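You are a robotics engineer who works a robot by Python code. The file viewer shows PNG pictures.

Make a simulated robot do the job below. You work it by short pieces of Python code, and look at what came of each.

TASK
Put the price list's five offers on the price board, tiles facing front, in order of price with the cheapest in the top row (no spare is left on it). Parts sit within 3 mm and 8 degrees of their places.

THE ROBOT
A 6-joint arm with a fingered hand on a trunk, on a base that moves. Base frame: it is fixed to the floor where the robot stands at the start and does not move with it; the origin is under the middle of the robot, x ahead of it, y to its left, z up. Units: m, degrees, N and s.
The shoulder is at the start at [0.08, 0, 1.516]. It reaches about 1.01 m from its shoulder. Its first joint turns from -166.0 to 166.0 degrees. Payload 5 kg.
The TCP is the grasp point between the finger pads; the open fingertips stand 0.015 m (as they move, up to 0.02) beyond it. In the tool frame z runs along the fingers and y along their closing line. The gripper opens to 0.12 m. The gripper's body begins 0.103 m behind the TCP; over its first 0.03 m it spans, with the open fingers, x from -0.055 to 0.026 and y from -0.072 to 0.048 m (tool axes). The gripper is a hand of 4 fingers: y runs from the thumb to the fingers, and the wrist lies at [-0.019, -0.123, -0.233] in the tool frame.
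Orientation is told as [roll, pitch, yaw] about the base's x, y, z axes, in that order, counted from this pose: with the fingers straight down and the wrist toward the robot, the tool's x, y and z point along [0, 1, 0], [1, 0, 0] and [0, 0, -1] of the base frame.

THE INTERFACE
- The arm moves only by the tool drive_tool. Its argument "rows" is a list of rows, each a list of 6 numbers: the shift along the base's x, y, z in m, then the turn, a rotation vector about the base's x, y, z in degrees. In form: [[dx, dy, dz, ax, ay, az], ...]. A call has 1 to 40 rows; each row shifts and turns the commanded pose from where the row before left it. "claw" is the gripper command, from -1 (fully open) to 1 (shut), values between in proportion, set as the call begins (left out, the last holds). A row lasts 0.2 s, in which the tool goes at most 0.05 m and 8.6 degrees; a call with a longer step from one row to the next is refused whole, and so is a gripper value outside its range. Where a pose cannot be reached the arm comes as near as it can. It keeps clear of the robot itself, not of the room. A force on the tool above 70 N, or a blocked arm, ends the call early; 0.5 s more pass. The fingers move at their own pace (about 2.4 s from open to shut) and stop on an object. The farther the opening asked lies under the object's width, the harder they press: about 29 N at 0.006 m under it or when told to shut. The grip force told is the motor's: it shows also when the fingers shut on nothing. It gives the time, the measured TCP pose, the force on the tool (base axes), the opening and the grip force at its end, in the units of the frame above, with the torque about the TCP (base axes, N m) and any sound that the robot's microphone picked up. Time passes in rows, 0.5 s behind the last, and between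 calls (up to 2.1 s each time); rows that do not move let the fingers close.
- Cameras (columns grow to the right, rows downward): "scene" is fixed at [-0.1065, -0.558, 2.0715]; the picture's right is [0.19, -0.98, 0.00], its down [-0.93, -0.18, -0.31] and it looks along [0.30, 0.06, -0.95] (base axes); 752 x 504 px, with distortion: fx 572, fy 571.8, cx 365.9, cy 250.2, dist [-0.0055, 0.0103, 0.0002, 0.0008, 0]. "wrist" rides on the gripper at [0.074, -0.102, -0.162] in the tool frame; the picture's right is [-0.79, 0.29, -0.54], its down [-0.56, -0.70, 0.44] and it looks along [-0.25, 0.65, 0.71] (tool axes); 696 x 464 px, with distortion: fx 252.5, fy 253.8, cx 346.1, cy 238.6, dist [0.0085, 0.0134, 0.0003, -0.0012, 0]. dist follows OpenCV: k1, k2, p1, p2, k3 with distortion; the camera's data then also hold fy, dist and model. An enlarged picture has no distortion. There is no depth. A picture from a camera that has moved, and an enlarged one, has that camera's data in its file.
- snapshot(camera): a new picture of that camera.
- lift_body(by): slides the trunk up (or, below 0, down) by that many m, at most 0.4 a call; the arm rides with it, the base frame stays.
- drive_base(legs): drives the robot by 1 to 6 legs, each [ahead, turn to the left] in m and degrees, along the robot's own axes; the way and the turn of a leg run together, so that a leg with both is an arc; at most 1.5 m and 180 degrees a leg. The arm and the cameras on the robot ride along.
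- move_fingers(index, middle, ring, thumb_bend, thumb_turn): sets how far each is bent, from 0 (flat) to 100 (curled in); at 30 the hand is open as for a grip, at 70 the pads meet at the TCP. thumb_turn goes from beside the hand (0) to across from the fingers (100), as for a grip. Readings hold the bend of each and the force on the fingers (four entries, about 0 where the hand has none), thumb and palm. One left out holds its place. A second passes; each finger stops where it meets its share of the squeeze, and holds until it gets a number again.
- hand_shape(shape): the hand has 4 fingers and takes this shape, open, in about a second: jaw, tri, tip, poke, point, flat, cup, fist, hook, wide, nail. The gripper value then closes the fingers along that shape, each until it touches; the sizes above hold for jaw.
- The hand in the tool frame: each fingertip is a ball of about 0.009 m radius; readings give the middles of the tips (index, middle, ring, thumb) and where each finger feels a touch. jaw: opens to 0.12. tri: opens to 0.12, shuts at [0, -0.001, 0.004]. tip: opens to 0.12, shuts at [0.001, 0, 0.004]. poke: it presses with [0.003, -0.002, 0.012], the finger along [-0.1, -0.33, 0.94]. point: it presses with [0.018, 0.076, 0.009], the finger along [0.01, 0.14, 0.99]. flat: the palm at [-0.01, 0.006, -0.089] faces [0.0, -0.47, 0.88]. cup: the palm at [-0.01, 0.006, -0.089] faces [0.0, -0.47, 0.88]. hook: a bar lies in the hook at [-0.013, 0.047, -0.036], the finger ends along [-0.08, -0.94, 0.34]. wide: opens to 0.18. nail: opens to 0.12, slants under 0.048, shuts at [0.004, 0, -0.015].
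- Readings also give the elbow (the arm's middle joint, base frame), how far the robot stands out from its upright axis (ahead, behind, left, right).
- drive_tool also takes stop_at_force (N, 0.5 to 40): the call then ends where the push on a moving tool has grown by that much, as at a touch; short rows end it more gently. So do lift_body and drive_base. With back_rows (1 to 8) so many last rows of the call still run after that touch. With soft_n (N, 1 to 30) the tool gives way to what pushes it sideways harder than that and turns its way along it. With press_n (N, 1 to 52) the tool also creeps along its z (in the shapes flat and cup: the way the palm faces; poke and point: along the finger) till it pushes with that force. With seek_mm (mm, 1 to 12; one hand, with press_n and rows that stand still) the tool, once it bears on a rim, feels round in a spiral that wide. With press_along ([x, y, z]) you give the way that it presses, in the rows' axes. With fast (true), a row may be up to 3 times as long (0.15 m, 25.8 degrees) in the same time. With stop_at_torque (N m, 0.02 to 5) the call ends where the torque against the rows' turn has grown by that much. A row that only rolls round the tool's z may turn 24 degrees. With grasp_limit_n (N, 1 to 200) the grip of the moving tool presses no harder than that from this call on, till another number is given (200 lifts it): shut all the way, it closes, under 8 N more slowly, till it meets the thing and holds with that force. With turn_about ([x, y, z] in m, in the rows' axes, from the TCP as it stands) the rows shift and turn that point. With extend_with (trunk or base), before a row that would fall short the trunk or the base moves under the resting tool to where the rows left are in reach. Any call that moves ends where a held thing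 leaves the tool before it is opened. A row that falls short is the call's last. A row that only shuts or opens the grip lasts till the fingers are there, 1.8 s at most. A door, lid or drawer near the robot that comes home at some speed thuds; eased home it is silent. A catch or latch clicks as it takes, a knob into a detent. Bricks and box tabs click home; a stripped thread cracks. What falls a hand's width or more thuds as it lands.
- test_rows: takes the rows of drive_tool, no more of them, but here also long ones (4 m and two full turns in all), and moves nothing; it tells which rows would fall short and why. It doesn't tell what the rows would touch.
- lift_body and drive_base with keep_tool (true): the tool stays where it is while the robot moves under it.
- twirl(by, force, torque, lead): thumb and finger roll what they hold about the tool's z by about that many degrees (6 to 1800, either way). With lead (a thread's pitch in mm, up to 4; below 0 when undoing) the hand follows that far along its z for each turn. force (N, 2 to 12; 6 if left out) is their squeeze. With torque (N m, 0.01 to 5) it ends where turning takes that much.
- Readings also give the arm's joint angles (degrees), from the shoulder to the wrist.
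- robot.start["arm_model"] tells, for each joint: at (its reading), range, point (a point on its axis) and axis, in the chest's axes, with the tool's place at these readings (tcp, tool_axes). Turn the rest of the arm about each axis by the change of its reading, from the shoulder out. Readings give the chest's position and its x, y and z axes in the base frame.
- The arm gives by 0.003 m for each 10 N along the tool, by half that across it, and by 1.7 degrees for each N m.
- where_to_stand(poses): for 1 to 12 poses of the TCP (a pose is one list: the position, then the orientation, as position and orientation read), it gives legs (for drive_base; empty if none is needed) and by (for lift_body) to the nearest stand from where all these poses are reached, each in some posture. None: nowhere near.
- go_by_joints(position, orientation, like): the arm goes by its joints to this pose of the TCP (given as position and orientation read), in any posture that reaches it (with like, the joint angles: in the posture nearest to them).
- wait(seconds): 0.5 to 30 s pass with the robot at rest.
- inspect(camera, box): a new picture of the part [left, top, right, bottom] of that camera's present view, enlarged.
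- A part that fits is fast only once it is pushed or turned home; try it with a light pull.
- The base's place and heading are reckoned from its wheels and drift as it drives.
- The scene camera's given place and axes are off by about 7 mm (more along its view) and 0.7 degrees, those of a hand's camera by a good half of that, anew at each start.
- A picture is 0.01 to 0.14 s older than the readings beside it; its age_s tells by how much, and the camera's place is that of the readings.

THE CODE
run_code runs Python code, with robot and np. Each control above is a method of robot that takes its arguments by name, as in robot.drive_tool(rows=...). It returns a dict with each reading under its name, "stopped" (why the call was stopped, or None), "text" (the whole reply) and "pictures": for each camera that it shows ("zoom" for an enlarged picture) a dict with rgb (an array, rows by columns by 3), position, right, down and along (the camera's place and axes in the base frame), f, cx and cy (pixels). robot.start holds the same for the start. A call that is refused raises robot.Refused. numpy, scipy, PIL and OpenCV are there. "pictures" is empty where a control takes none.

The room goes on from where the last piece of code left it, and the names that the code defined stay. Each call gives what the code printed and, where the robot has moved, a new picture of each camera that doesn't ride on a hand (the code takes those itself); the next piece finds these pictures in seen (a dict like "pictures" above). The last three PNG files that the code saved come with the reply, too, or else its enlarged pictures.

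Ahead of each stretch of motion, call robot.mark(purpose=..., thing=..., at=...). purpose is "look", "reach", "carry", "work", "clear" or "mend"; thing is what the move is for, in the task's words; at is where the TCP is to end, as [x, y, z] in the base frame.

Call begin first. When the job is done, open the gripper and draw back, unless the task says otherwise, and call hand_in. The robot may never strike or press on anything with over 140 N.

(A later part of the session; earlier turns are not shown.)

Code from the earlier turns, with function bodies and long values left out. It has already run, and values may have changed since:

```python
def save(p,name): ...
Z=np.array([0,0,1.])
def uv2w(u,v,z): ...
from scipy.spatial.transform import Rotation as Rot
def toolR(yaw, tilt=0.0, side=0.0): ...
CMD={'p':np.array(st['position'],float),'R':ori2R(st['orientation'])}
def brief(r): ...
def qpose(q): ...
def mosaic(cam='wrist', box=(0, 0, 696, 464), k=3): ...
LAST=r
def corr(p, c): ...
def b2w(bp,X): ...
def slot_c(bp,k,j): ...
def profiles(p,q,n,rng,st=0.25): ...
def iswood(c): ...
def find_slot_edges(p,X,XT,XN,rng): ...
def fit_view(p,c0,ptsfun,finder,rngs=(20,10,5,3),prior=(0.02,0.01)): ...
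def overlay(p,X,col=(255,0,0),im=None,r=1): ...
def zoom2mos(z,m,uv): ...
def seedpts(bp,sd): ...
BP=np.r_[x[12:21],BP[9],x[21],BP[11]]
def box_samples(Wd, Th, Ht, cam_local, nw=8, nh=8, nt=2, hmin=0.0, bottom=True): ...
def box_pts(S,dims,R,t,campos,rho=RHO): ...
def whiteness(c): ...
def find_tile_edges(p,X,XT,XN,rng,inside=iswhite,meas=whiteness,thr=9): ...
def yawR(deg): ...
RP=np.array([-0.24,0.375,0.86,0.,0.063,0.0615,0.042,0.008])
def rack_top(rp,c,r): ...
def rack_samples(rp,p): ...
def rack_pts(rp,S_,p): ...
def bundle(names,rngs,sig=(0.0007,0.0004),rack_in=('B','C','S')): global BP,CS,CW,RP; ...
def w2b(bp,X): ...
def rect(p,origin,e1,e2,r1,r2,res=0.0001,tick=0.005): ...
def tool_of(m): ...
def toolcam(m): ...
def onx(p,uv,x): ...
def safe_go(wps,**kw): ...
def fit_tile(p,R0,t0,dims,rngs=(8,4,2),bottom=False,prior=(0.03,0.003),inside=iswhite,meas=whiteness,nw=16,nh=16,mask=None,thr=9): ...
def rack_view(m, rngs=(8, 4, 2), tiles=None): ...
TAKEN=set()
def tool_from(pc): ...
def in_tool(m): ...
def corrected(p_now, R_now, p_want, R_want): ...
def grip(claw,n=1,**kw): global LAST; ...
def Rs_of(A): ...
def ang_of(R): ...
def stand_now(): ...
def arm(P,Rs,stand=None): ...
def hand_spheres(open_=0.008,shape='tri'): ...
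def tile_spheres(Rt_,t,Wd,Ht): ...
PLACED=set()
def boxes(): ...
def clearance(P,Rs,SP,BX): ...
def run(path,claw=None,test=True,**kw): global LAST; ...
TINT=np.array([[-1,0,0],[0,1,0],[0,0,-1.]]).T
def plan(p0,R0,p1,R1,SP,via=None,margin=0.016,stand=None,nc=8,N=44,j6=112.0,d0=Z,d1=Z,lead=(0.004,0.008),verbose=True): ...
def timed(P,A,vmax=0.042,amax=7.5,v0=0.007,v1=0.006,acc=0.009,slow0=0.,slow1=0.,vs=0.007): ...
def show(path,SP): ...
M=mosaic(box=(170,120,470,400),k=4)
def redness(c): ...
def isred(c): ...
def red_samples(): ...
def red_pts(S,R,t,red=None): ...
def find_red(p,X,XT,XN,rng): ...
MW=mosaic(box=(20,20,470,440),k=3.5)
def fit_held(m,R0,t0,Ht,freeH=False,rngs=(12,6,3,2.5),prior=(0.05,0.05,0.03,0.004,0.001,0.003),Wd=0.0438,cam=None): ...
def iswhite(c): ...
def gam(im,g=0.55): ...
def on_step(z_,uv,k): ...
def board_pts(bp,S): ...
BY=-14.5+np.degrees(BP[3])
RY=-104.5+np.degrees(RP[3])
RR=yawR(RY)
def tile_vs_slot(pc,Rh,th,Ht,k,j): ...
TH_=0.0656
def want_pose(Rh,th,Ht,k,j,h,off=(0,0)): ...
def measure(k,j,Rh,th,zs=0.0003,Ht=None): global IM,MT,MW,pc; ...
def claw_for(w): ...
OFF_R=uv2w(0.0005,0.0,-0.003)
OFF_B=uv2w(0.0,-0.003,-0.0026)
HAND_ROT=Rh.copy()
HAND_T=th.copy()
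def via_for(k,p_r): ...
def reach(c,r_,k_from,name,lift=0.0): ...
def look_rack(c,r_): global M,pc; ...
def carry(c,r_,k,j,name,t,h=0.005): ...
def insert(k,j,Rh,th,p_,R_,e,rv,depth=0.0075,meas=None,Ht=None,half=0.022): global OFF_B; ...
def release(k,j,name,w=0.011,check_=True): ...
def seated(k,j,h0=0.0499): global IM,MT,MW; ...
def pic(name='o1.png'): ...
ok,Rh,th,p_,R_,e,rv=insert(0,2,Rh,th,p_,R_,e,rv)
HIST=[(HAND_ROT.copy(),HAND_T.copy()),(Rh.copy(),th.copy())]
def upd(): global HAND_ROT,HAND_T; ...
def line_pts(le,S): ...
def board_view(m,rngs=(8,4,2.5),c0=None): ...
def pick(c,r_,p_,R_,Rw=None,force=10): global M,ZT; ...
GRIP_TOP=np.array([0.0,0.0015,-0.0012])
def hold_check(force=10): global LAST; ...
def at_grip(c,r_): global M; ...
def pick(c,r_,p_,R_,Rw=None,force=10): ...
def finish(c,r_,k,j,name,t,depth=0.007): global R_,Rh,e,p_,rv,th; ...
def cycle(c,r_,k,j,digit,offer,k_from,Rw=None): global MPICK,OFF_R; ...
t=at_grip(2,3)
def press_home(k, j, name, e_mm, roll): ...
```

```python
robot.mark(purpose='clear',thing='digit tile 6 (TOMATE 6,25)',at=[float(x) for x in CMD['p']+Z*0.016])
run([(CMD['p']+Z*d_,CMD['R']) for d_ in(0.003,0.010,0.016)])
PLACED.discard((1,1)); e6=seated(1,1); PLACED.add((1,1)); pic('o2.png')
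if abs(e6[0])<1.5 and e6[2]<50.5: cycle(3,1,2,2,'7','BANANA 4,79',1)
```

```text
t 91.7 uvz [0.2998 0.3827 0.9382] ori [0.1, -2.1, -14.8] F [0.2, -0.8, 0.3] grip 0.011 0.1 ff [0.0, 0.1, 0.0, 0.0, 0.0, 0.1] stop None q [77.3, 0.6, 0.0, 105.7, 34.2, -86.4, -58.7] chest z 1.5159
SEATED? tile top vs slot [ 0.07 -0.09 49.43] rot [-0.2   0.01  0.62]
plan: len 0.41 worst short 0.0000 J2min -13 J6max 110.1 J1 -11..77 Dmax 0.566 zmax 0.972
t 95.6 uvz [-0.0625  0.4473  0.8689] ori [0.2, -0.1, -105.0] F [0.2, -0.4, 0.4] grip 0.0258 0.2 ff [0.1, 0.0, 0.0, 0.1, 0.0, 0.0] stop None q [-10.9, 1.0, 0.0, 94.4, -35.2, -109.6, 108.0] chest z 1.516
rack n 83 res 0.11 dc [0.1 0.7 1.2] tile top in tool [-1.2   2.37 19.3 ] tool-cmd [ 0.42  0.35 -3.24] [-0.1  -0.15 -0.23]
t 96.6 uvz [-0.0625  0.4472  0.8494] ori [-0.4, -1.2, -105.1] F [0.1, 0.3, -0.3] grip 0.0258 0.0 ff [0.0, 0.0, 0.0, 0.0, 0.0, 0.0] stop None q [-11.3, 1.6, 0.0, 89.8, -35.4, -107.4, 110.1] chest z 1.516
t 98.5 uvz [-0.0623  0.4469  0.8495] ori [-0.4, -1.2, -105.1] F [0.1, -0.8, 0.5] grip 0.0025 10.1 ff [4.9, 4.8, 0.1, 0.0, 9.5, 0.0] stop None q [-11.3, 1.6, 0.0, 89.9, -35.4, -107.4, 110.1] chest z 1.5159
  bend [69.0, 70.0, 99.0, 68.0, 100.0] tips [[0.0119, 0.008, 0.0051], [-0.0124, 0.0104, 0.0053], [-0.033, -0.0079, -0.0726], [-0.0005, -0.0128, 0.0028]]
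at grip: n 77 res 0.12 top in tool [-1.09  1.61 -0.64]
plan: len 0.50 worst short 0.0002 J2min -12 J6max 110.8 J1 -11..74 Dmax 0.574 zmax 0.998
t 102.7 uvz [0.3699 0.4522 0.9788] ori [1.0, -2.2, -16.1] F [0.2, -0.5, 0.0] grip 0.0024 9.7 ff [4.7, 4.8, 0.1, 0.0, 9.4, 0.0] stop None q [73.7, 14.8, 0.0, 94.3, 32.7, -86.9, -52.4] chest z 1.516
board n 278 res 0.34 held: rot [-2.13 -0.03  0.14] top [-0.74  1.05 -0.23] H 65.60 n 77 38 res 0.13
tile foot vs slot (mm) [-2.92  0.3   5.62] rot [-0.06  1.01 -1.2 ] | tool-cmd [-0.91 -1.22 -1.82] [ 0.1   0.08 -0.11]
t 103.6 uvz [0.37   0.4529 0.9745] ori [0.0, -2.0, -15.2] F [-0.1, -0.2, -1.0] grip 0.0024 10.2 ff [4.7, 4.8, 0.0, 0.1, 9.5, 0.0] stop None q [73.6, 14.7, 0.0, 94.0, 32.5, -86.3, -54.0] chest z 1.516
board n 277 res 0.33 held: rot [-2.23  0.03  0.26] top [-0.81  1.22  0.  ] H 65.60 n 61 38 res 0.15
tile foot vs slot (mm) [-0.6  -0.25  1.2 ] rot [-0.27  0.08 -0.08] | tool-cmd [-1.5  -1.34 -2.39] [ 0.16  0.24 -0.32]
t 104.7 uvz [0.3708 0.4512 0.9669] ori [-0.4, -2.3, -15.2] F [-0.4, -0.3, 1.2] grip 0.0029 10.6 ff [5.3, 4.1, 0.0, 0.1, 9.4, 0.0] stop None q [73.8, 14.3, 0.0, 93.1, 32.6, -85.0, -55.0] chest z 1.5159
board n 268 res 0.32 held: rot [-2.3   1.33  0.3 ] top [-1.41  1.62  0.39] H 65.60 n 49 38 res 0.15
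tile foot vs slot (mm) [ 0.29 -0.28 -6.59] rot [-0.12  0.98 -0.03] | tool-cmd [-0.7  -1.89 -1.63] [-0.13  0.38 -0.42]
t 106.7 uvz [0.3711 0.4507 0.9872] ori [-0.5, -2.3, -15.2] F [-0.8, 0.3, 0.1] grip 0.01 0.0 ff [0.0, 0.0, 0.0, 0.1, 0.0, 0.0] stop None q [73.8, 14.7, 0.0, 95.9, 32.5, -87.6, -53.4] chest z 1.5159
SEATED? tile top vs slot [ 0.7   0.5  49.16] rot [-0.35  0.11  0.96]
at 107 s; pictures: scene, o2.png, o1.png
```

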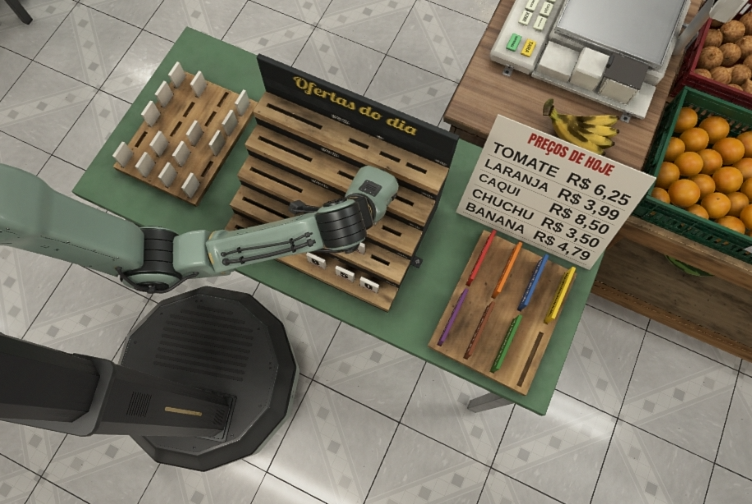

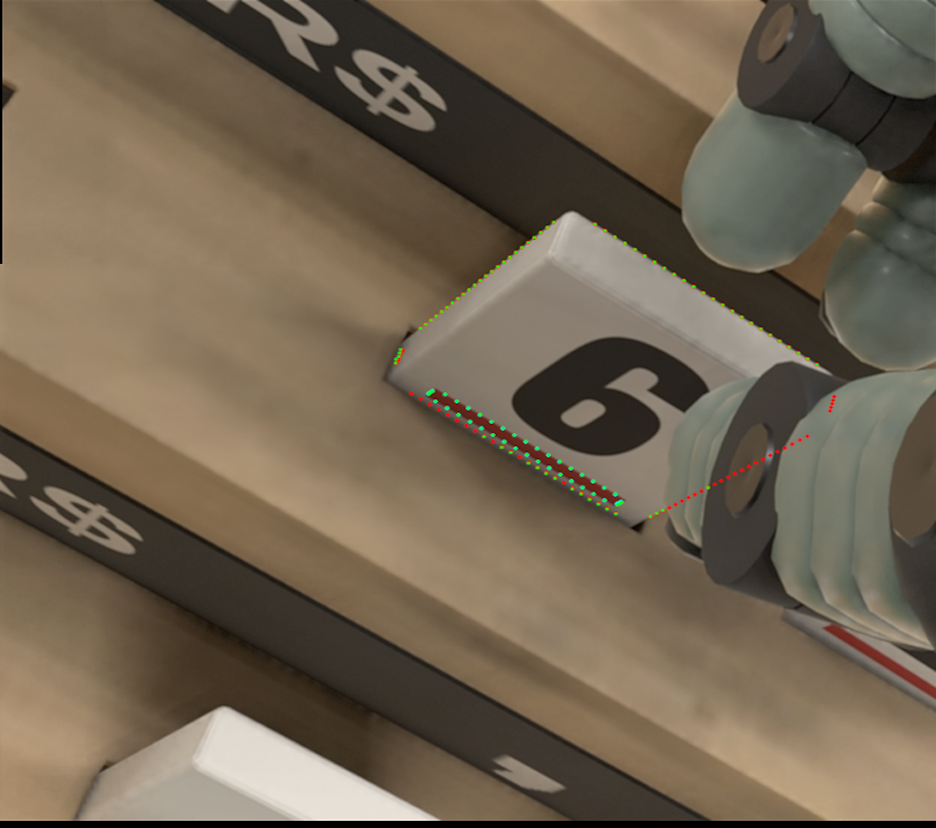

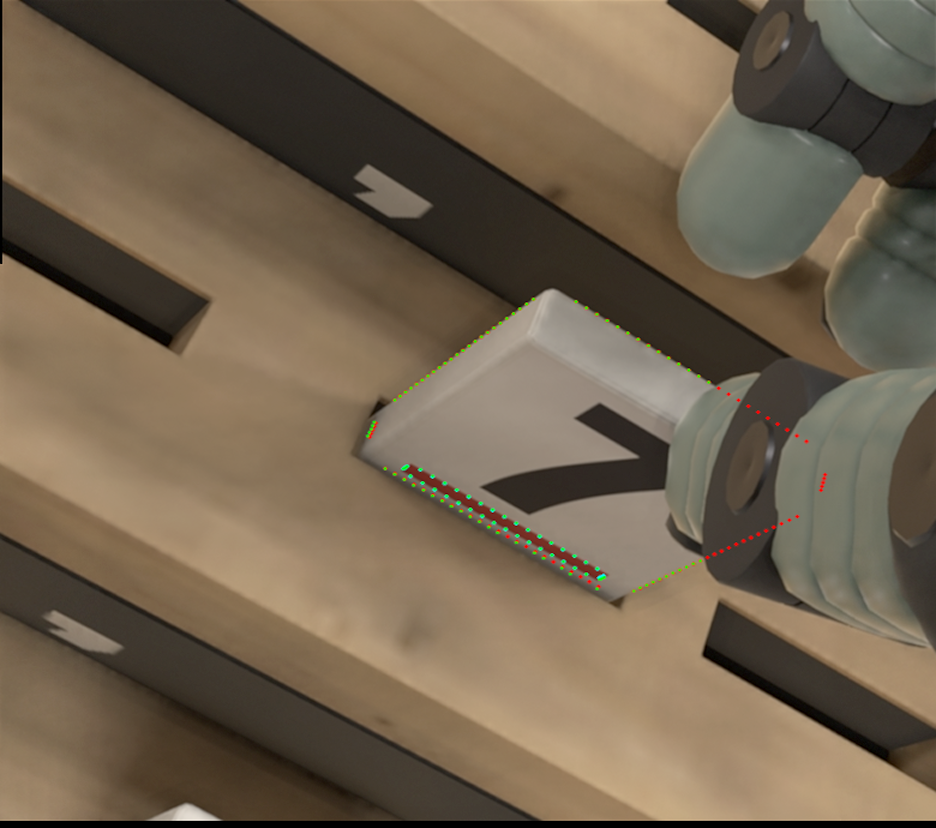

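```python
def trunk(by):
    global LAST
    z0=LAST['chest position'][2]; r=robot.lift_body(by=by); LAST=r; brief(r); CMD['p']=CMD['p']+Z*by; return r
robot.mark(purpose='reach',thing='digit tile 4',at=[float(x) for x in rack_top(RP,1,0)])
trunk(0.044)
cycle(1,0,2,1,'4','BANANA 4,79',2,Rw=toolR(RY,0.5))
```

```text
t 107.8 uvz [0.3722 0.4521 1.0298] ori [-0.4, -2.2, -15.2] F [0.5, 0.2, 0.5] grip 0.01 0.1 ff [0.0, 0.0, 0.0, 0.0, 0.0, 0.1] stop None q [73.8, 14.8, 0.0, 95.8, 32.5, -87.7, -53.4] chest z 1.5594
plan: len 0.60 worst short 0.0000 J2min -13 J6max 113.4 J1 -31..74 Dmax 0.614 zmax 1.032
t 112.1 uvz [-0.192   0.3858  0.872 ] ori [0.0, 0.0, -105.0] F [-0.4, 0.2, -0.8] grip 0.0254 0.1 ff [0.0, 0.0, 0.1, 0.0, 0.0, 0.0] stop None q [-31.0, 5.3, 0.0, 82.4, -27.2, -113.6, 130.7] chest z 1.5594
rack n 107 res 0.11 dc [ 0.8 -0.2  0.4] tile top in tool [-3.21  3.23 21.96] tool-cmd [-0.86  2.98 -0.82] [-0.05 -0.03 -0.2 ]
t 113.1 uvz [-0.1899  0.3817  0.8479] ori [-0.4, -0.7, -104.8] F [-0.9, 0.0, -0.1] grip 0.0254 0.0 ff [0.1, 0.1, 0.0, 0.0, 0.0, 0.0] stop None q [-31.2, 5.8, 0.0, 77.4, -26.6, -110.4, 132.8] chest z 1.5596
t 115.0 uvz [-0.1897  0.3818  0.8476] ori [-0.3, -0.6, -105.0] F [0.2, -0.5, 0.0] grip 0.0039 9.8 ff [5.7, 4.8, 0.0, 0.0, 10.1, 0.1] stop None q [-31.2, 5.8, 0.0, 77.4, -26.6, -110.3, 132.8] chest z 1.5596
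  bend [70.0, 70.0, 99.0, 68.0, 100.0] tips [[0.0116, 0.0087, 0.0047], [-0.0114, 0.0094, 0.0043], [-0.0327, -0.0077, -0.0731], [-0.0003, -0.0129, 0.0029]]
at grip: n 91 res 0.13 top in tool [ 0.34  1.15 -2.53]
plan: len 0.55 worst short 0.0001 J2min -13 J6max 112.3 J1 -32..69 Dmax 0.619 zmax 0.992
t 119.5 uvz [0.3003 0.4546 0.9763] ori [0.4, -2.2, -16.2] F [0.1, -0.4, -0.4] grip 0.0027 10.6 ff [5.1, 5.5, 0.0, 0.0, 10.5, 0.0] stop None q [68.6, 5.4, 0.0, 99.0, 30.8, -80.0, -51.1] chest z 1.5596
board n 284 res 0.28 held: rot [-2.81 -0.41  2.1 ] top [ 0.76  0.17 -2.13] H 65.60 n 77 35 res 0.12
tile foot vs slot (mm) [-1.2  -1.81  5.02] rot [-0.62  0.05  0.66] | tool-cmd [-2.18 -0.55 -2.2 ] [-0.32  0.07 -0.4 ]
t 120.2 uvz [0.301  0.4553 0.975 ] ori [0.8, -2.6, -16.6] F [0.0, 0.2, 0.5] grip 0.0027 9.8 ff [5.0, 5.5, 0.1, 0.0, 10.5, 0.0] stop None q [68.8, 5.5, 0.0, 98.2, 31.3, -79.2, -51.2] chest z 1.5596
board n 282 res 0.28 held: rot [-2.8  -0.41  2.1 ] top [ 0.72  0.24 -2.03] H 65.60 n 77 35 res 0.13
tile foot vs slot (mm) [0.37 0.18 2.16] rot [-0.19  0.4   0.35] | tool-cmd [-1.4  -0.22 -1.94] [ 0.12  0.16 -0.05]
t 121.4 uvz [0.3005 0.4547 0.9647] ori [0.3, -2.8, -17.0] F [-0.2, 0.0, 0.1] grip 0.0027 9.9 ff [5.1, 5.2, 0.0, 0.0, 10.3, 0.1] stop None q [68.7, 4.9, 0.0, 97.4, 31.2, -77.3, -51.7] chest z 1.5596
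board n 276 res 0.33 held: rot [-2.97 -0.49  1.63] top [ 0.65  0.73 -1.26] H 65.60 n 49 36 res 0.18
tile foot vs slot (mm) [ 0.48  0.47 -7.84] rot [-0.17 -0.07 -0.64] | tool-cmd [-1.07 -0.1  -2.03] [ 0.13  0.15 -0.21]
t 123.5 uvz [0.3009 0.4508 0.984 ] ori [0.3, -2.8, -17.1] F [-0.2, 0.4, -0.1] grip 0.0104 0.0 ff [0.0, 0.0, 0.0, 0.1, 0.0, 0.0] stop None q [68.9, 5.1, 0.0, 100.5, 30.9, -80.1, -50.1] chest z 1.5596
SEATED? tile top vs slot [ 0.71  0.64 48.82] rot [-0.3   0.09 -0.95]
at 124 s; pictures: scene, o1.png
```

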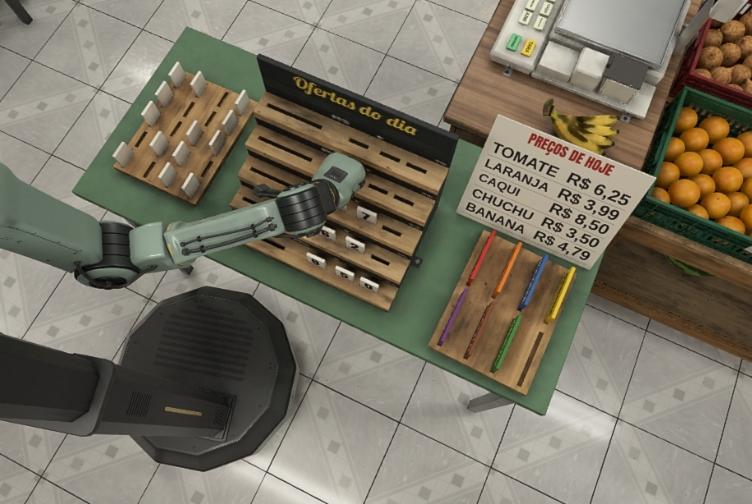

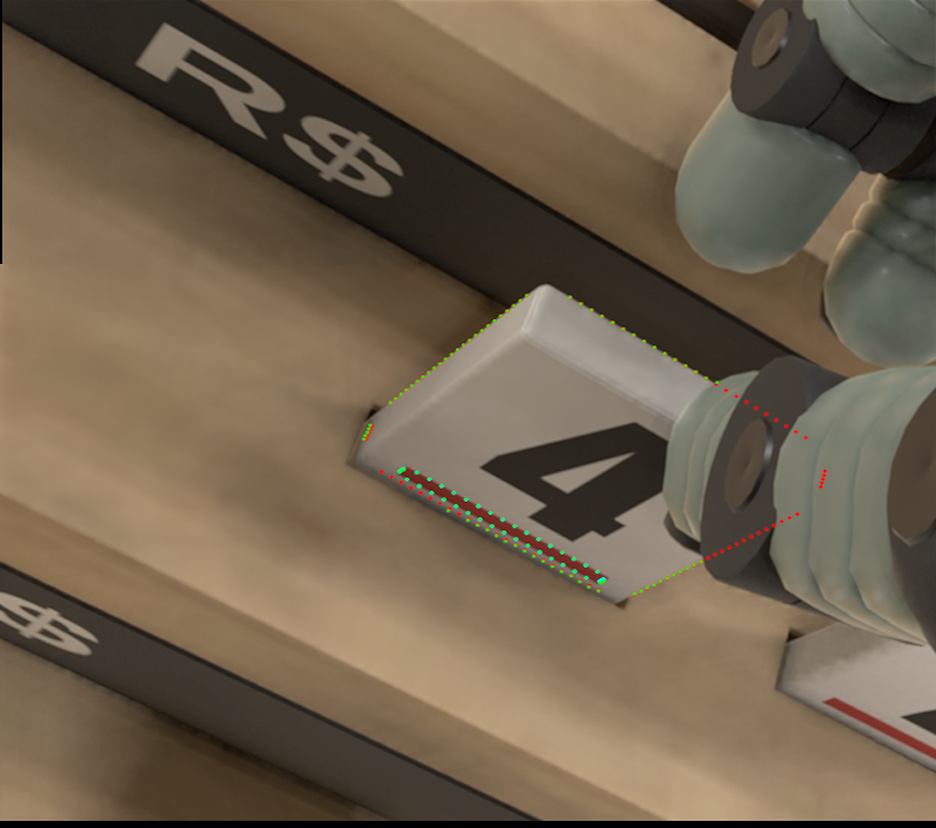

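```python
OFF_R=uv2w(-0.001,0.0025,-0.0015)
cycle(1,1,3,2,'9','LARANJA 3,99',2)
```

```text
plan: len 0.52 worst short 0.0000 J2min -13 J6max 110.0 J1 -25..69 Dmax 0.644 zmax 0.996
t 127.5 uvz [-0.1884  0.4465  0.8685] ori [-0.2, -0.1, -104.7] F [0.3, -0.7, -0.6] grip 0.0269 0.0 ff [0.0, 0.0, 0.0, 0.0, 0.0, 0.0] stop None q [-25.3, 11.8, 0.0, 73.2, -29.1, -108.6, 126.4] chest z 1.5596
rack n 105 res 0.15 dc [ 0.7 -0.5 -0.3] tile top in tool [-0.35  0.71 17.82] tool-cmd [-0.23  2.9  -3.48] [-0.04  0.16  0.02]
t 128.5 uvz [-0.1897  0.4456  0.8479] ori [-0.2, -1.3, -105.2] F [0.7, -0.2, 0.2] grip 0.0269 0.1 ff [0.0, 0.0, 0.1, 0.1, 0.1, 0.1] stop None q [-25.8, 13.3, 0.0, 67.3, -29.0, -106.1, 129.1] chest z 1.5596
t 130.2 uvz [-0.1896  0.4457  0.8483] ori [-0.2, -1.3, -105.3] F [-0.2, -1.0, 0.5] grip 0.0024 10.3 ff [6.3, 3.9, 0.0, 0.0, 9.9, 0.1] stop None q [-25.8, 13.3, 0.0, 67.5, -29.0, -106.1, 129.2] chest z 1.5596
  bend [69.0, 70.0, 98.0, 68.0, 100.0] tips [[0.0118, 0.009, 0.005], [-0.0113, 0.0093, 0.0039], [-0.0334, -0.0089, -0.07], [0.0006, -0.0125, 0.0024]]
at grip: n 92 res 0.15 top in tool [ 0.1   1.2  -0.92]
plan: len 0.63 worst short 0.0000 J2min -11 J6max 112.0 J1 -26..69 Dmax 0.653 zmax 1.047
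t 134.9 uvz [0.3716 0.5073 1.0277] ori [0.7, -2.4, -16.5] F [-0.2, 0.7, -0.1] grip 0.002 10.8 ff [5.6, 4.9, 0.0, 0.0, 10.4, 0.0] stop None q [68.6, 19.2, 0.0, 88.7, 30.8, -82.8, -48.9] chest z 1.5596
board n 208 res 0.29 held: rot [-1.91 -0.4   3.57] top [-0.08  0.3  -0.45] H 65.60 n 72 32 res 0.10
tile foot vs slot (mm) [ 0.41 -1.75  4.68] rot [0.49 0.3  1.94] | tool-cmd [-0.79 -1.03 -2.03] [-0.01 -0.12 -0.42]
t 135.7 uvz [0.3714 0.5115 1.0251] ori [0.3, -1.7, -18.4] F [-0.3, 0.7, -0.2] grip 0.002 10.2 ff [5.6, 4.9, 0.1, 0.0, 10.6, 0.0] stop None q [67.7, 18.8, 0.0, 89.2, 28.8, -81.7, -46.6] chest z 1.5596
board n 205 res 0.28 held: rot [-1.94 -0.41  3.54] top [-0.13  0.42 -0.25] H 65.60 n 72 32 res 0.10
tile foot vs slot (mm) [-1.17  0.37  1.44] rot [-0.34 -0.01  0.05] | tool-cmd [-2.02 -0.39 -2.39] [ 0.05  0.17 -0.35]
t 136.8 uvz [0.3717 0.5083 1.0163] ori [0.3, -1.7, -18.4] F [0.3, -0.4, -0.5] grip 0.002 10.0 ff [5.5, 4.9, 0.0, 0.0, 10.5, 0.0] stop None q [67.8, 18.6, 0.0, 88.0, 29.0, -80.6, -47.5] chest z 1.5594
board n 193 res 0.29 held: rot [-2.13 -0.34  3.56] top [-0.31  0.77  0.27] H 65.60 n 47 32 res 0.12
tile foot vs slot (mm) [ 0.25 -0.25 -7.61] rot [-0.49  0.07  0.07] | tool-cmd [-1.89 -0.43 -2.5 ] [ 0.12  0.47 -0.29]
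t 138.8 uvz [0.3709 0.507  1.0365] ori [0.3, -1.7, -18.4] F [0.7, 0.7, -0.7] grip 0.0108 0.0 ff [0.1, 0.0, 0.0, 0.0, 0.0, 0.0] stop None q [68.0, 18.9, 0.0, 90.8, 28.8, -83.4, -46.1] chest z 1.5594
SEATED? tile top vs slot [ 0.22  0.11 48.98] rot [-0.38  0.24  0.2 ]
at 139 s; pictures: scene, o1.png
```

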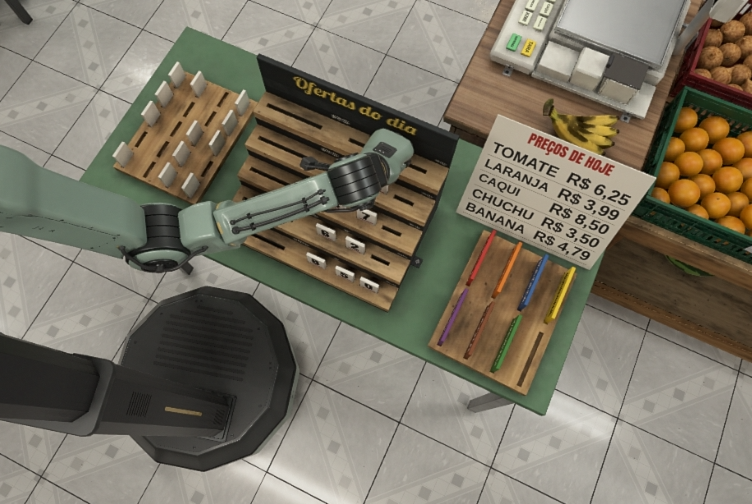

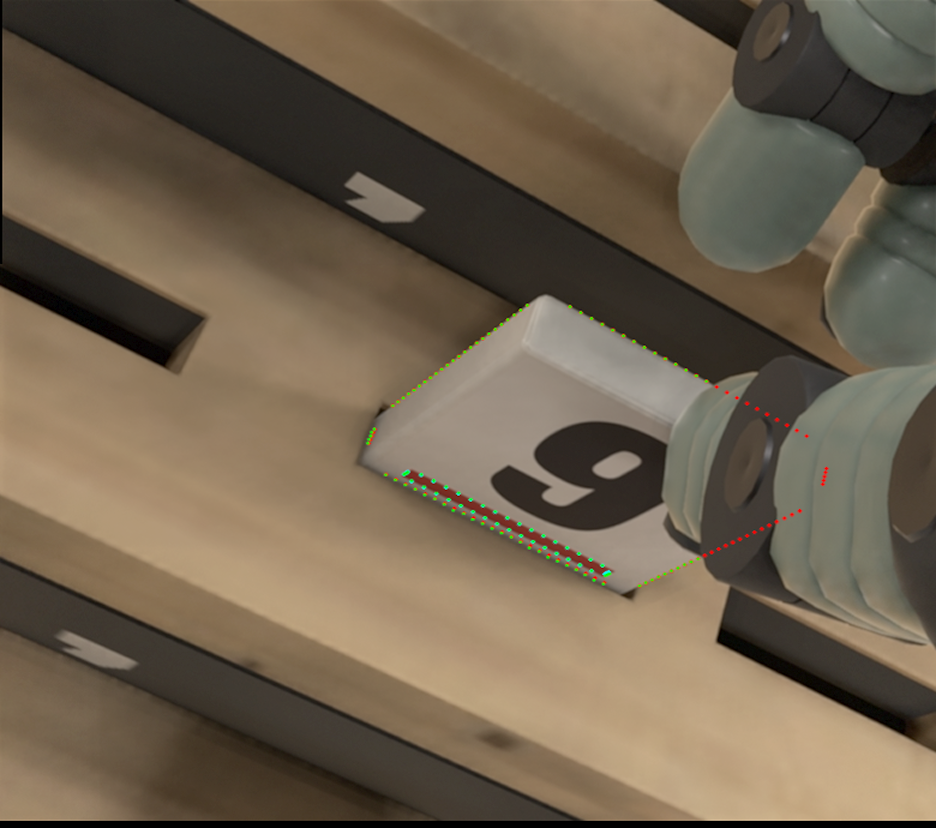

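```python
zc=1.455; stand2=(np.array([0.08,0,zc]),0.)
for k,side in[((0,4),0),((0,4),4),((0,3),0),((1,4),0),((3,2),0),((3,2),4)]:
    P_=np.array([rack_top(RP,*k)+Z*dz for dz in(0.003,0.018,0.024)]); a=arm(P_,np.array([toolR(RY-0.5,1.0,side)]*3),stand2); print(k,side,a['D'].round(3),a['J6'].round(1),a['J4'].round(0))
OFF_R=uv2w(0.0005,0.002,-0.003)
Rw5=toolR(RY-0.5,1.0,4); drop=LAST['chest position'][2]-zc
pg=rack_top(RP,0,4)-Rw5@GRIP_TOP; p1=pg+Z*(0.022+drop)-OFF_R
robot.mark(purpose='reach',thing='digit tile 5',at=[float(x) for x in pg])
Pd,Ad,bad=plan(CMD['p'],CMD['R'],p1,Rw5,hand_spheres(0.028),via=np.array([uv2w(0.12,0.5,1.06),uv2w(-0.05,0.56,1.04)]),margin=0.022,lead=(0.004,0.0)); assert bad<0.004
run(timed(Pd,Ad),claw=claw_for(0.028))
trunk(-drop)
p_,R_,n,res=look_rack(0,4); save(M,'m.png')
```

```text
(0, 4) 0 [0.748 0.74  0.737] [ 95.4 100.3 101.8] [23. 31. 34.]
(0, 4) 4 [0.737 0.73  0.727] [ 98.  101.3 102.5] [34. 39. 41.]
(0, 3) 0 [0.704 0.696 0.693] [109.5 111.9 112.9] [53. 56. 57.]
(1, 4) 0 [0.719 0.711 0.708] [102.3 104.9 105.9] [46. 49. 51.]
(3, 2) 0 [0.581 0.572 0.568] [112.  113.9 114.7] [91. 93. 94.]
(3, 2) 4 [0.571 0.562 0.558] [109.7 111.6 112.4] [93. 96. 96.]
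plan: len 0.66 worst short 0.0000 J2min -5 J6max 107.5 J1 -20..68 Dmax 0.727 zmax 1.049
t 143.3 uvz [-0.2533  0.6363  0.9741] ori [3.6, -0.8, -105.6] F [-0.7, 0.1, 0.5] grip 0.0273 0.0 ff [0.0, 0.0, 0.0, 0.0, 0.1, 0.1] stop None q [-19.9, 42.9, 0.0, 39.7, -32.8, -102.2, 125.3] chest z 1.5594
t 145.1 uvz [-0.2525  0.6358  0.871 ] ori [3.6, -0.7, -105.6] F [0.2, -0.6, -0.8] grip 0.0273 0.0 ff [0.0, 0.0, 0.0, 0.0, 0.1, 0.0] stop None q [-19.9, 42.9, 0.0, 39.7, -32.8, -102.1, 125.2] chest z 1.4555
rack n 37 res 0.10 dc [0.7 0.7 0.2] tile top in tool [-1.45  1.92 21.87] tool-cmd [-0.23  1.98 -1.88] [ 0.31  0.25 -0.24]
at 145 s; pictures: scene, m.png
```

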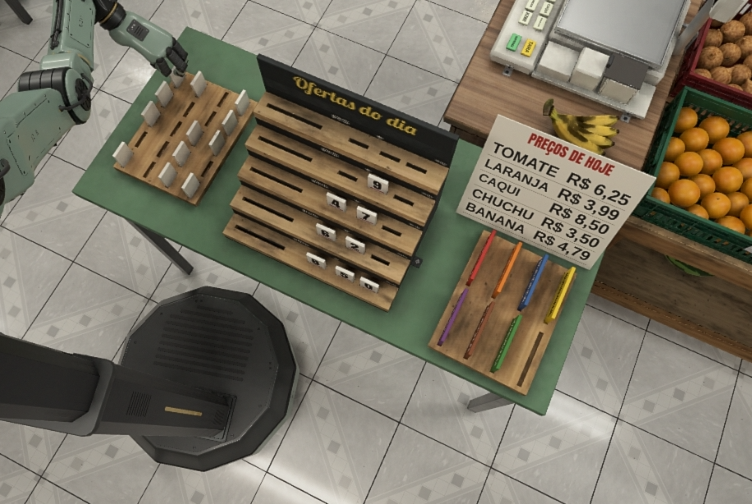

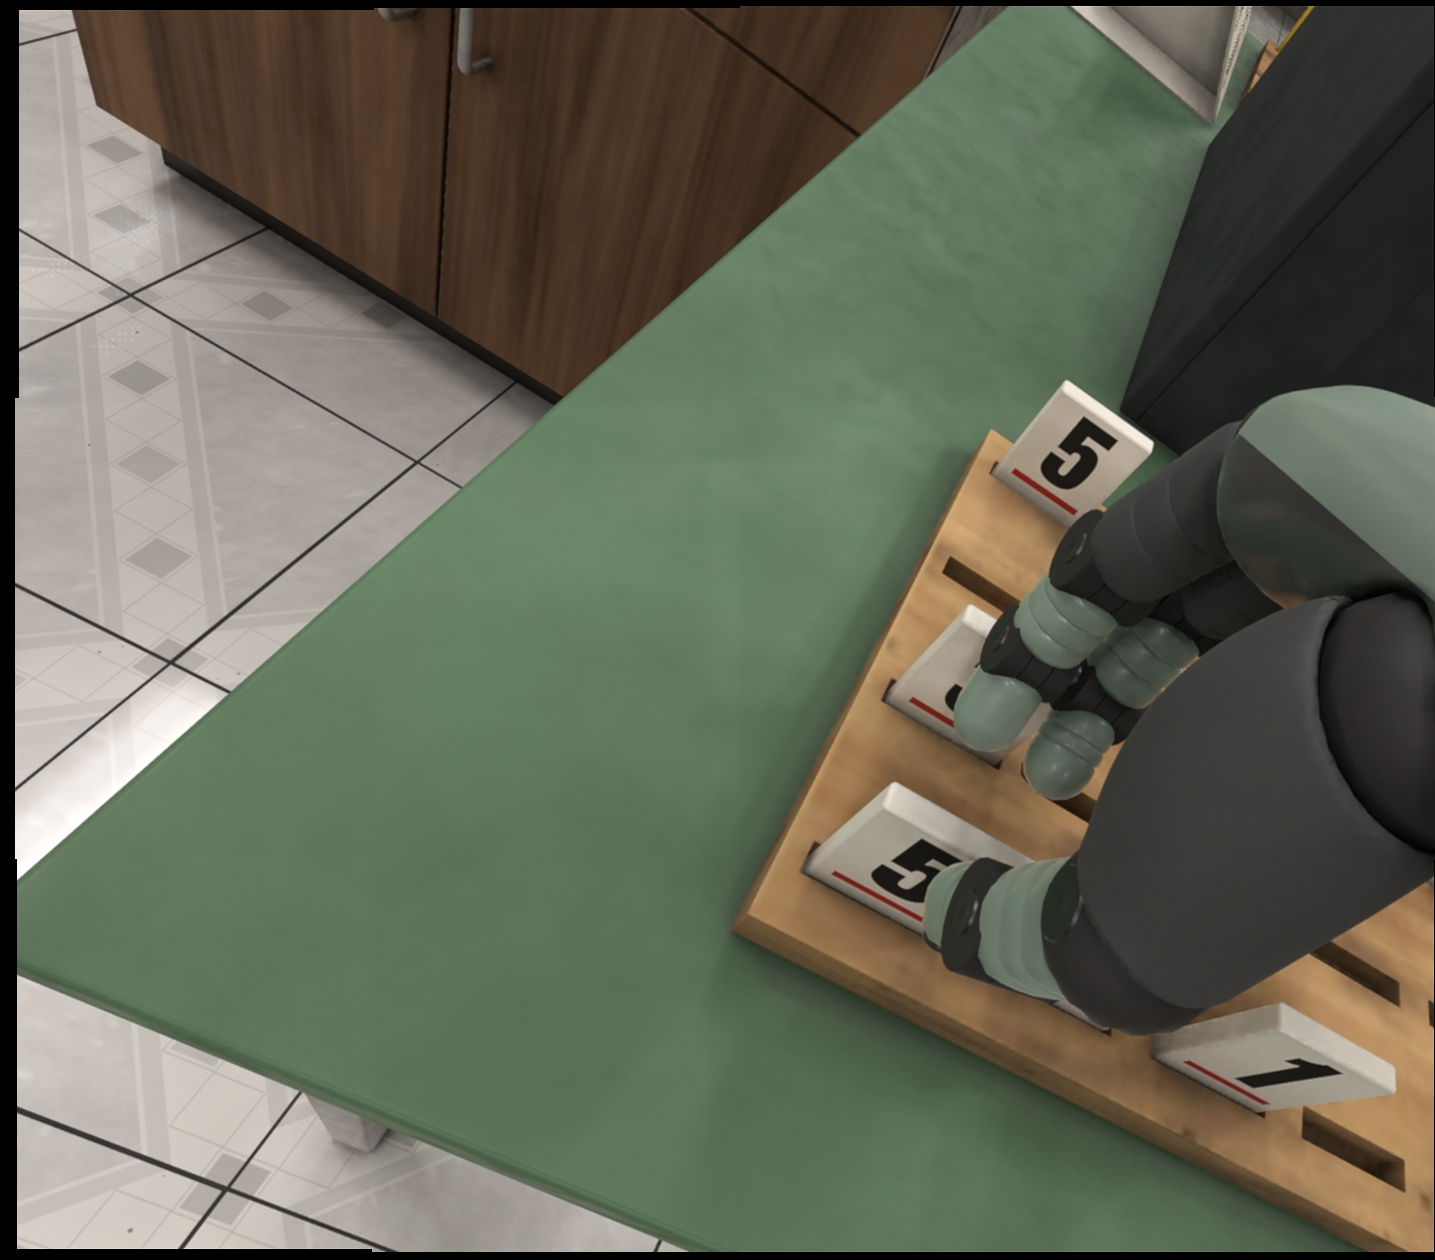

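```python
def at_grip(c,r_):
    global M,ROLL
    TAKEN.add((c,r_))
    M=mosaic(box=(60,60,470,420),k=3.5); cc,n,e=rack_view(M); p2,R2=tool_from(corr(M,cc)); t=R2.T@(rack_top(RP,c,r_)-p2)
    ROLL=Rot.from_matrix(TINT.T@R2.T@RR).as_rotvec()[1]
    print('at grip: n',n,'res %.2f'%e,'top in tool',(t*1000).round(2),'roll %.1f'%np.degrees(ROLL)); return t
def carry(c,r_,k,j,name,t,h=0.005):
    rv_=Rot.from_matrix(TINT.T@HAND_ROT).as_rotvec(); rv_[1]=ROLL-0.008
    Rh,th=TINT@Rot.from_rotvec(rv_).as_matrix(),np.array([t[0],HAND_T[1],t[2]+0.0003])
    p1,R1=want_pose(Rh,th,TH_,k,j,h); p1=p1-OFF_B
    robot.mark(purpose='carry',thing=name,at=[float(x) for x in want_pose(Rh,th,TH_,k,j,-0.007)[0]])
    SP=np.vstack([hand_spheres(),tile_spheres(Rh,th,0.044,0.066)])
    p0=CMD['p']+Z*0.014
    Pd,Ad,bad=plan(p0,CMD['R'],p1,R1,SP,via=via_for(k,rack_top(RP,c,r_))); assert bad<0.004,bad
    Pd=np.vstack([CMD['p'],Pd]); Ad=np.vstack([Ad[0],Ad])
    r=run(timed(Pd,Ad,slow0=0.012,slow1=0.004)); assert not r['stopped']
    return measure(k,j,Rh,th)
GRIP_TOP=np.array([0.0,0.0012,-0.0016])
t=pick(0,4,p_,R_,Rw5); finish(0,4,1,3,'digit tile 5 (TOMATE 6,25)',t,depth=0.0065)
```

```text
t 146.2 uvz [-0.2528  0.6345  0.8486] ori [3.9, -1.2, -105.6] F [-0.6, 0.4, 0.5] grip 0.0273 0.0 ff [0.0, 0.0, 0.0, 0.0, 0.1, 0.1] stop None q [-20.0, 45.4, 0.0, 30.4, -32.6, -96.6, 129.2] chest z 1.4555
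t 147.9 uvz [-0.2526  0.6344  0.8484] ori [3.9, -1.2, -105.6] F [0.0, -1.1, -0.8] grip 0.0053 10.2 ff [4.0, 4.6, 0.0, 0.1, 8.3, 0.0] stop None q [-20.0, 45.4, 0.0, 30.5, -32.6, -96.7, 129.1] chest z 1.4555
  bend [69.0, 70.0, 97.0, 68.0, 100.0] tips [[0.0106, 0.0102, 0.0054], [-0.0119, 0.0095, 0.0045], [-0.033, -0.0086, -0.069], [-0.0002, -0.0133, 0.0029]]
at grip: n 29 res 0.11 top in tool [ 0.62  1.58 -1.89] roll -3.9
plan: len 0.86 worst short 0.0040 J2min -1 J6max 111.9 J1 -20..84 Dmax 0.730 zmax 1.044
t 153.9 uvz [0.4329 0.3969 0.9279] ori [4.3, -2.2, -16.8] F [-0.1, 0.3, -1.2] grip 0.0037 10.1 ff [4.2, 4.8, 0.1, 0.0, 8.9, 0.0] stop None q [83.5, 21.1, 0.0, 86.2, 37.3, -92.5, -58.6] chest z 1.4555
board n 211 res 0.24 held: rot [-4.11 -2.2  -0.02] top [ 0.04  2.17 -1.65] H 65.60 n 80 36 res 0.13
tile foot vs slot (mm) [ 0.06 -0.8   6.2 ] rot [-1.86  2.16 -1.86] | tool-cmd [-0.05  0.37 -1.31] [-0.11 -0.02 -0.45]
t 154.6 uvz [0.4314 0.3941 0.9228] ori [2.0, -3.8, -14.8] F [-0.3, -0.5, -0.5] grip 0.0037 10.1 ff [4.2, 4.7, 0.0, 0.1, 8.9, 0.0] stop None q [84.0, 19.6, 0.0, 87.3, 38.5, -91.3, -62.2] chest z 1.4555
board n 207 res 0.23 held: rot [-4.13 -2.19  0.  ] top [ 0.04  2.18 -1.65] H 65.60 n 78 36 res 0.15
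tile foot vs slot (mm) [-0.47 -1.3   1.33] rot [-0.27 -0.1   0.05] | tool-cmd [-0.64 -0.64 -1.98] [-0.15  0.22 -0.42]
t 155.9 uvz [0.4304 0.3969 0.9156] ori [2.3, -4.3, -14.8] F [0.0, 0.7, -0.1] grip 0.0037 9.9 ff [4.2, 4.9, 0.0, 0.1, 9.0, 0.0] stop None q [84.1, 19.6, 0.0, 85.8, 39.0, -90.1, -63.1] chest z 1.4555
board n 209 res 0.24 held: rot [-4.25 -2.18 -0.01] top [-0.04  2.36 -1.4 ] H 65.60 n 49 36 res 0.13
tile foot vs slot (mm) [ 0.03  0.57 -7.18] rot [0.03 0.21 0.05] | tool-cmd [-0.45 -0.3  -2.43] [ 0.02  0.02 -0.37]
t 158.0 uvz [0.4316 0.3944 0.9342] ori [2.3, -4.3, -14.9] F [0.5, -0.1, -0.5] grip 0.0101 0.1 ff [0.1, 0.0, 0.0, 0.0, 0.1, 0.1] stop None q [84.3, 19.9, 0.0, 88.6, 39.1, -92.7, -61.2] chest z 1.4555
SEATED? tile top vs slot [ 0.19  0.42 49.26] rot [-0.24  0.06 -0.03]
at 158 s; pictures: scene, o1.png
```

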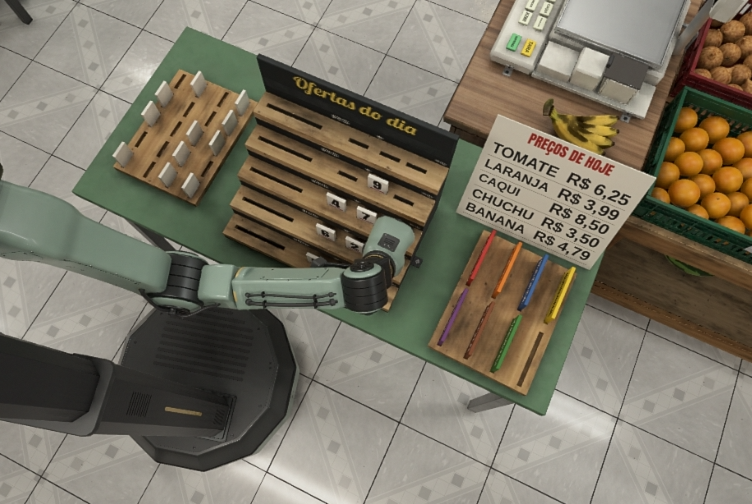

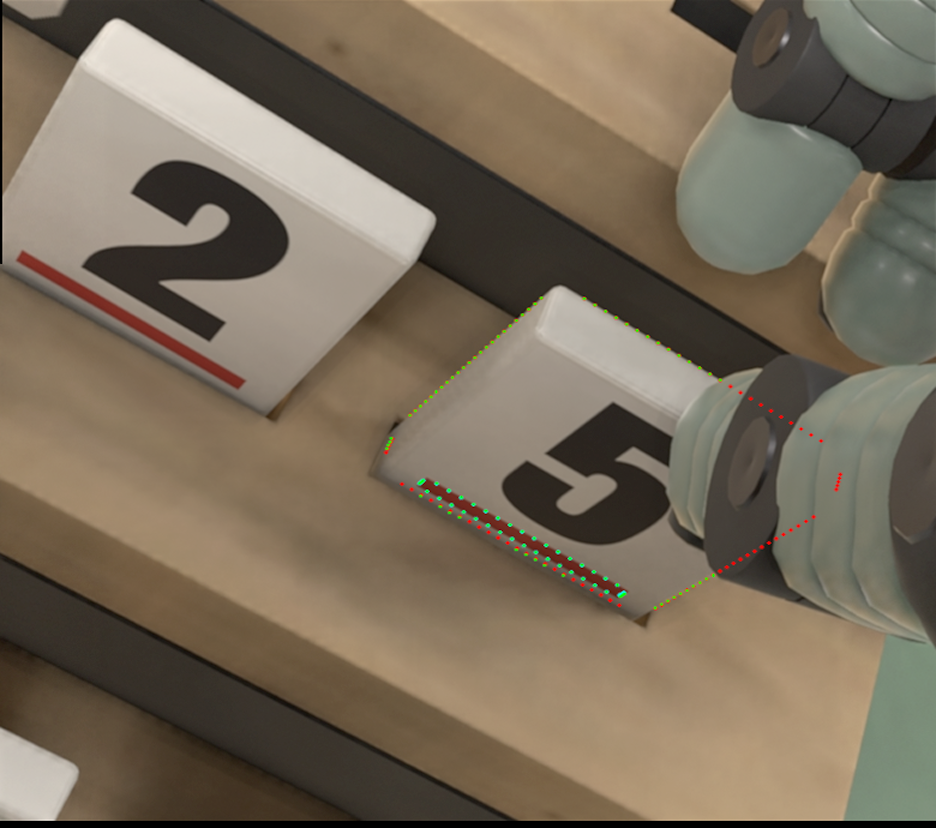

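```python
_plan=plan
def plan(p0,R0,p1,R1,SP,via=None,**kw):
    out=_plan(p0,R0,p1,R1,SP,via=via,**kw)
    if out[2]>0.0015:
        for nc,dz in((10,0.0),(10,0.04),(12,0.07)):
            k2=dict(kw); k2.update(nc=nc,N=56)
            v2=None if via is None else np.vstack([via+Z*dz,p1+Z*(0.05+dz)] if np.linalg.norm(via[-1]-p1)>0.15 and dz else [via+Z*dz])
            o2=_plan(p0,R0,p1,R1,SP,via=v2,**k2)
            if o2[2]<out[2]: out=o2
            if out[2]<0.0015: break
    return out
def reach(c,r_,k_from,name,Rw=None):
    top=rack_top(RP,c,r_); Rw=toolR(RY-0.5,1.0) if Rw is None else Rw; pg=top-Rw@GRIP_TOP
    robot.mark(purpose='reach',thing=name,at=[float(x) for x in pg])
    p1=pg+Z*0.021-OFF_R
    Pd,Ad,bad=plan(CMD['p'],CMD['R'],p1,Rw,hand_spheres(0.028),via=via_for(k_from,top)[::-1],margin=0.02)
    assert bad<0.004,bad
    return run(timed(Pd,Ad),claw=claw_for(0.028))
def cycle(c,r_,k,j,digit,offer,k_from,Rw=None):
    global OFF_R,MPICK
    Rw=toolR(RY-0.5,1.0) if Rw is None else Rw
    reach(c,r_,k_from,'digit tile %s'%digit,Rw)
    p_,R_,n,res=look_rack(c,r_); MPICK=M; assert n>14 and res<0.5
    OFF_R=0.5*(OFF_R+p_-CMD['p'])
    t=pick(c,r_,p_,R_,Rw)
    return finish(c,r_,k,j,'digit tile %s (%s)'%(digit,offer),t)
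GRIP_TOP=np.array([0.0,0.0012,-0.0012])
cycle(0,3,2,3,'9','BANANA 4,79',1)
```

```text
plan: len 0.76 worst short 0.0002 J2min -9 J6max 112.8 J1 -23..85 Dmax 0.693 zmax 0.999
t 163.2 uvz [-0.2527  0.5715  0.8707] ori [-0.3, -1.0, -105.6] F [0.0, -0.4, 0.7] grip 0.0272 0.0 ff [0.0, 0.0, 0.1, 0.1, 0.1, 0.0] stop None q [-22.4, 33.9, 0.0, 56.4, -31.4, -112.7, 121.4] chest z 1.4555
rack n 55 res 0.13 dc [ 0.1  0.7 -0.9] tile top in tool [ 0.31  1.32 20.19] tool-cmd [ 0.01  1.8  -2.62] [ 0.08  0.26 -0.26]
t 164.5 uvz [-0.2521  0.573   0.8481] ori [0.1, -0.8, -105.1] F [-0.1, 0.3, -0.7] grip 0.0272 0.1 ff [0.0, 0.0, 0.0, 0.0, 0.0, 0.0] stop None q [-22.4, 33.9, 0.0, 52.6, -30.9, -108.8, 123.1] chest z 1.4555
t 166.2 uvz [-0.2523  0.5732  0.8486] ori [0.1, -0.8, -105.1] F [0.1, -0.5, 0.8] grip 0.0011 10.2 ff [6.1, 3.5, 0.1, 0.1, 9.8, 0.0] stop None q [-22.4, 33.9, 0.0, 52.7, -30.9, -108.9, 123.2] chest z 1.4555
  bend [69.0, 69.0, 97.0, 69.0, 100.0] tips [[0.0118, 0.0092, 0.0059], [-0.011, 0.0098, 0.005], [-0.0327, -0.0079, -0.0699], [-0.0001, -0.013, 0.0036]]
at grip: n 42 res 0.12 top in tool [-0.59  0.56 -0.99] roll -0.1
plan: len 0.80 worst short 0.0004 J2min 3 J6max 112.0 J1 -23..77 Dmax 0.696 zmax 1.053
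t 171.9 uvz [0.4306 0.4525 0.9764] ori [0.6, -2.2, -16.3] F [0.5, 1.0, -0.3] grip 0.0007 10.0 ff [6.2, 3.6, 0.0, 0.1, 10.0, 0.1] stop None q [77.2, 24.0, 0.0, 90.5, 33.8, -92.7, -52.4] chest z 1.4558
board n 183 res 0.19 held: rot [-1.16 -1.05  4.67] top [-0.58  0.49 -0.52] H 65.60 n 73 29 res 0.13
tile foot vs slot (mm) [ 0.55 -0.05  3.94] rot [ 1.01 -0.53  3.17] | tool-cmd [-0.62 -0.69 -2.83] [ 0.08  0.25 -0.15]
t 172.5 uvz [0.4307 0.4527 0.975 ] ori [0.6, -1.3, -19.6] F [-0.7, 0.2, 0.5] grip 0.0007 10.0 ff [6.3, 3.7, 0.0, 0.0, 10.0, 0.1] stop None q [76.5, 23.5, 0.0, 91.4, 31.6, -91.7, -49.0] chest z 1.4558
board n 160 res 0.19 held: rot [-1.26 -1.02  4.74] top [-0.65  0.67 -0.26] H 65.60 n 59 29 res 0.10
tile foot vs slot (mm) [0.57 0.23 2.02] rot [-0.05 -0.4  -0.09] | tool-cmd [-0.59 -0.59 -2.55] [-0.33  0.31 -0.3 ]
t 173.6 uvz [0.4308 0.4526 0.9667] ori [1.4, -1.4, -19.7] F [0.1, 0.0, 0.6] grip 0.0007 10.6 ff [6.3, 3.8, 0.0, 0.0, 9.9, 0.0] stop None q [76.7, 23.4, 0.0, 89.9, 32.1, -90.7, -49.6] chest z 1.4558
board n 164 res 0.19 held: rot [-1.38 -1.03  4.72] top [-0.78  0.93  0.14] H 65.60 n 48 29 res 0.10
tile foot vs slot (mm) [-0.25  0.46 -7.49] rot [ 0.05  0.29 -0.12] | tool-cmd [-0.66 -0.44 -2.65] [-0.09  0.06 -0.4 ]
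t 175.7 uvz [0.431  0.4503 0.9863] ori [1.3, -1.5, -19.7] F [-0.5, -0.2, 0.2] grip 0.009 0.2 ff [0.0, 0.0, 0.0, 0.0, 0.0, 0.0] stop None q [76.9, 24.0, 0.0, 92.3, 32.3, -93.4, -48.1] chest z 1.4558
SEATED? tile top vs slot [ 1.03 -0.28 49.95] rot [-0.93  0.05  0.09]
at 176 s; pictures: scene, o1.png
```

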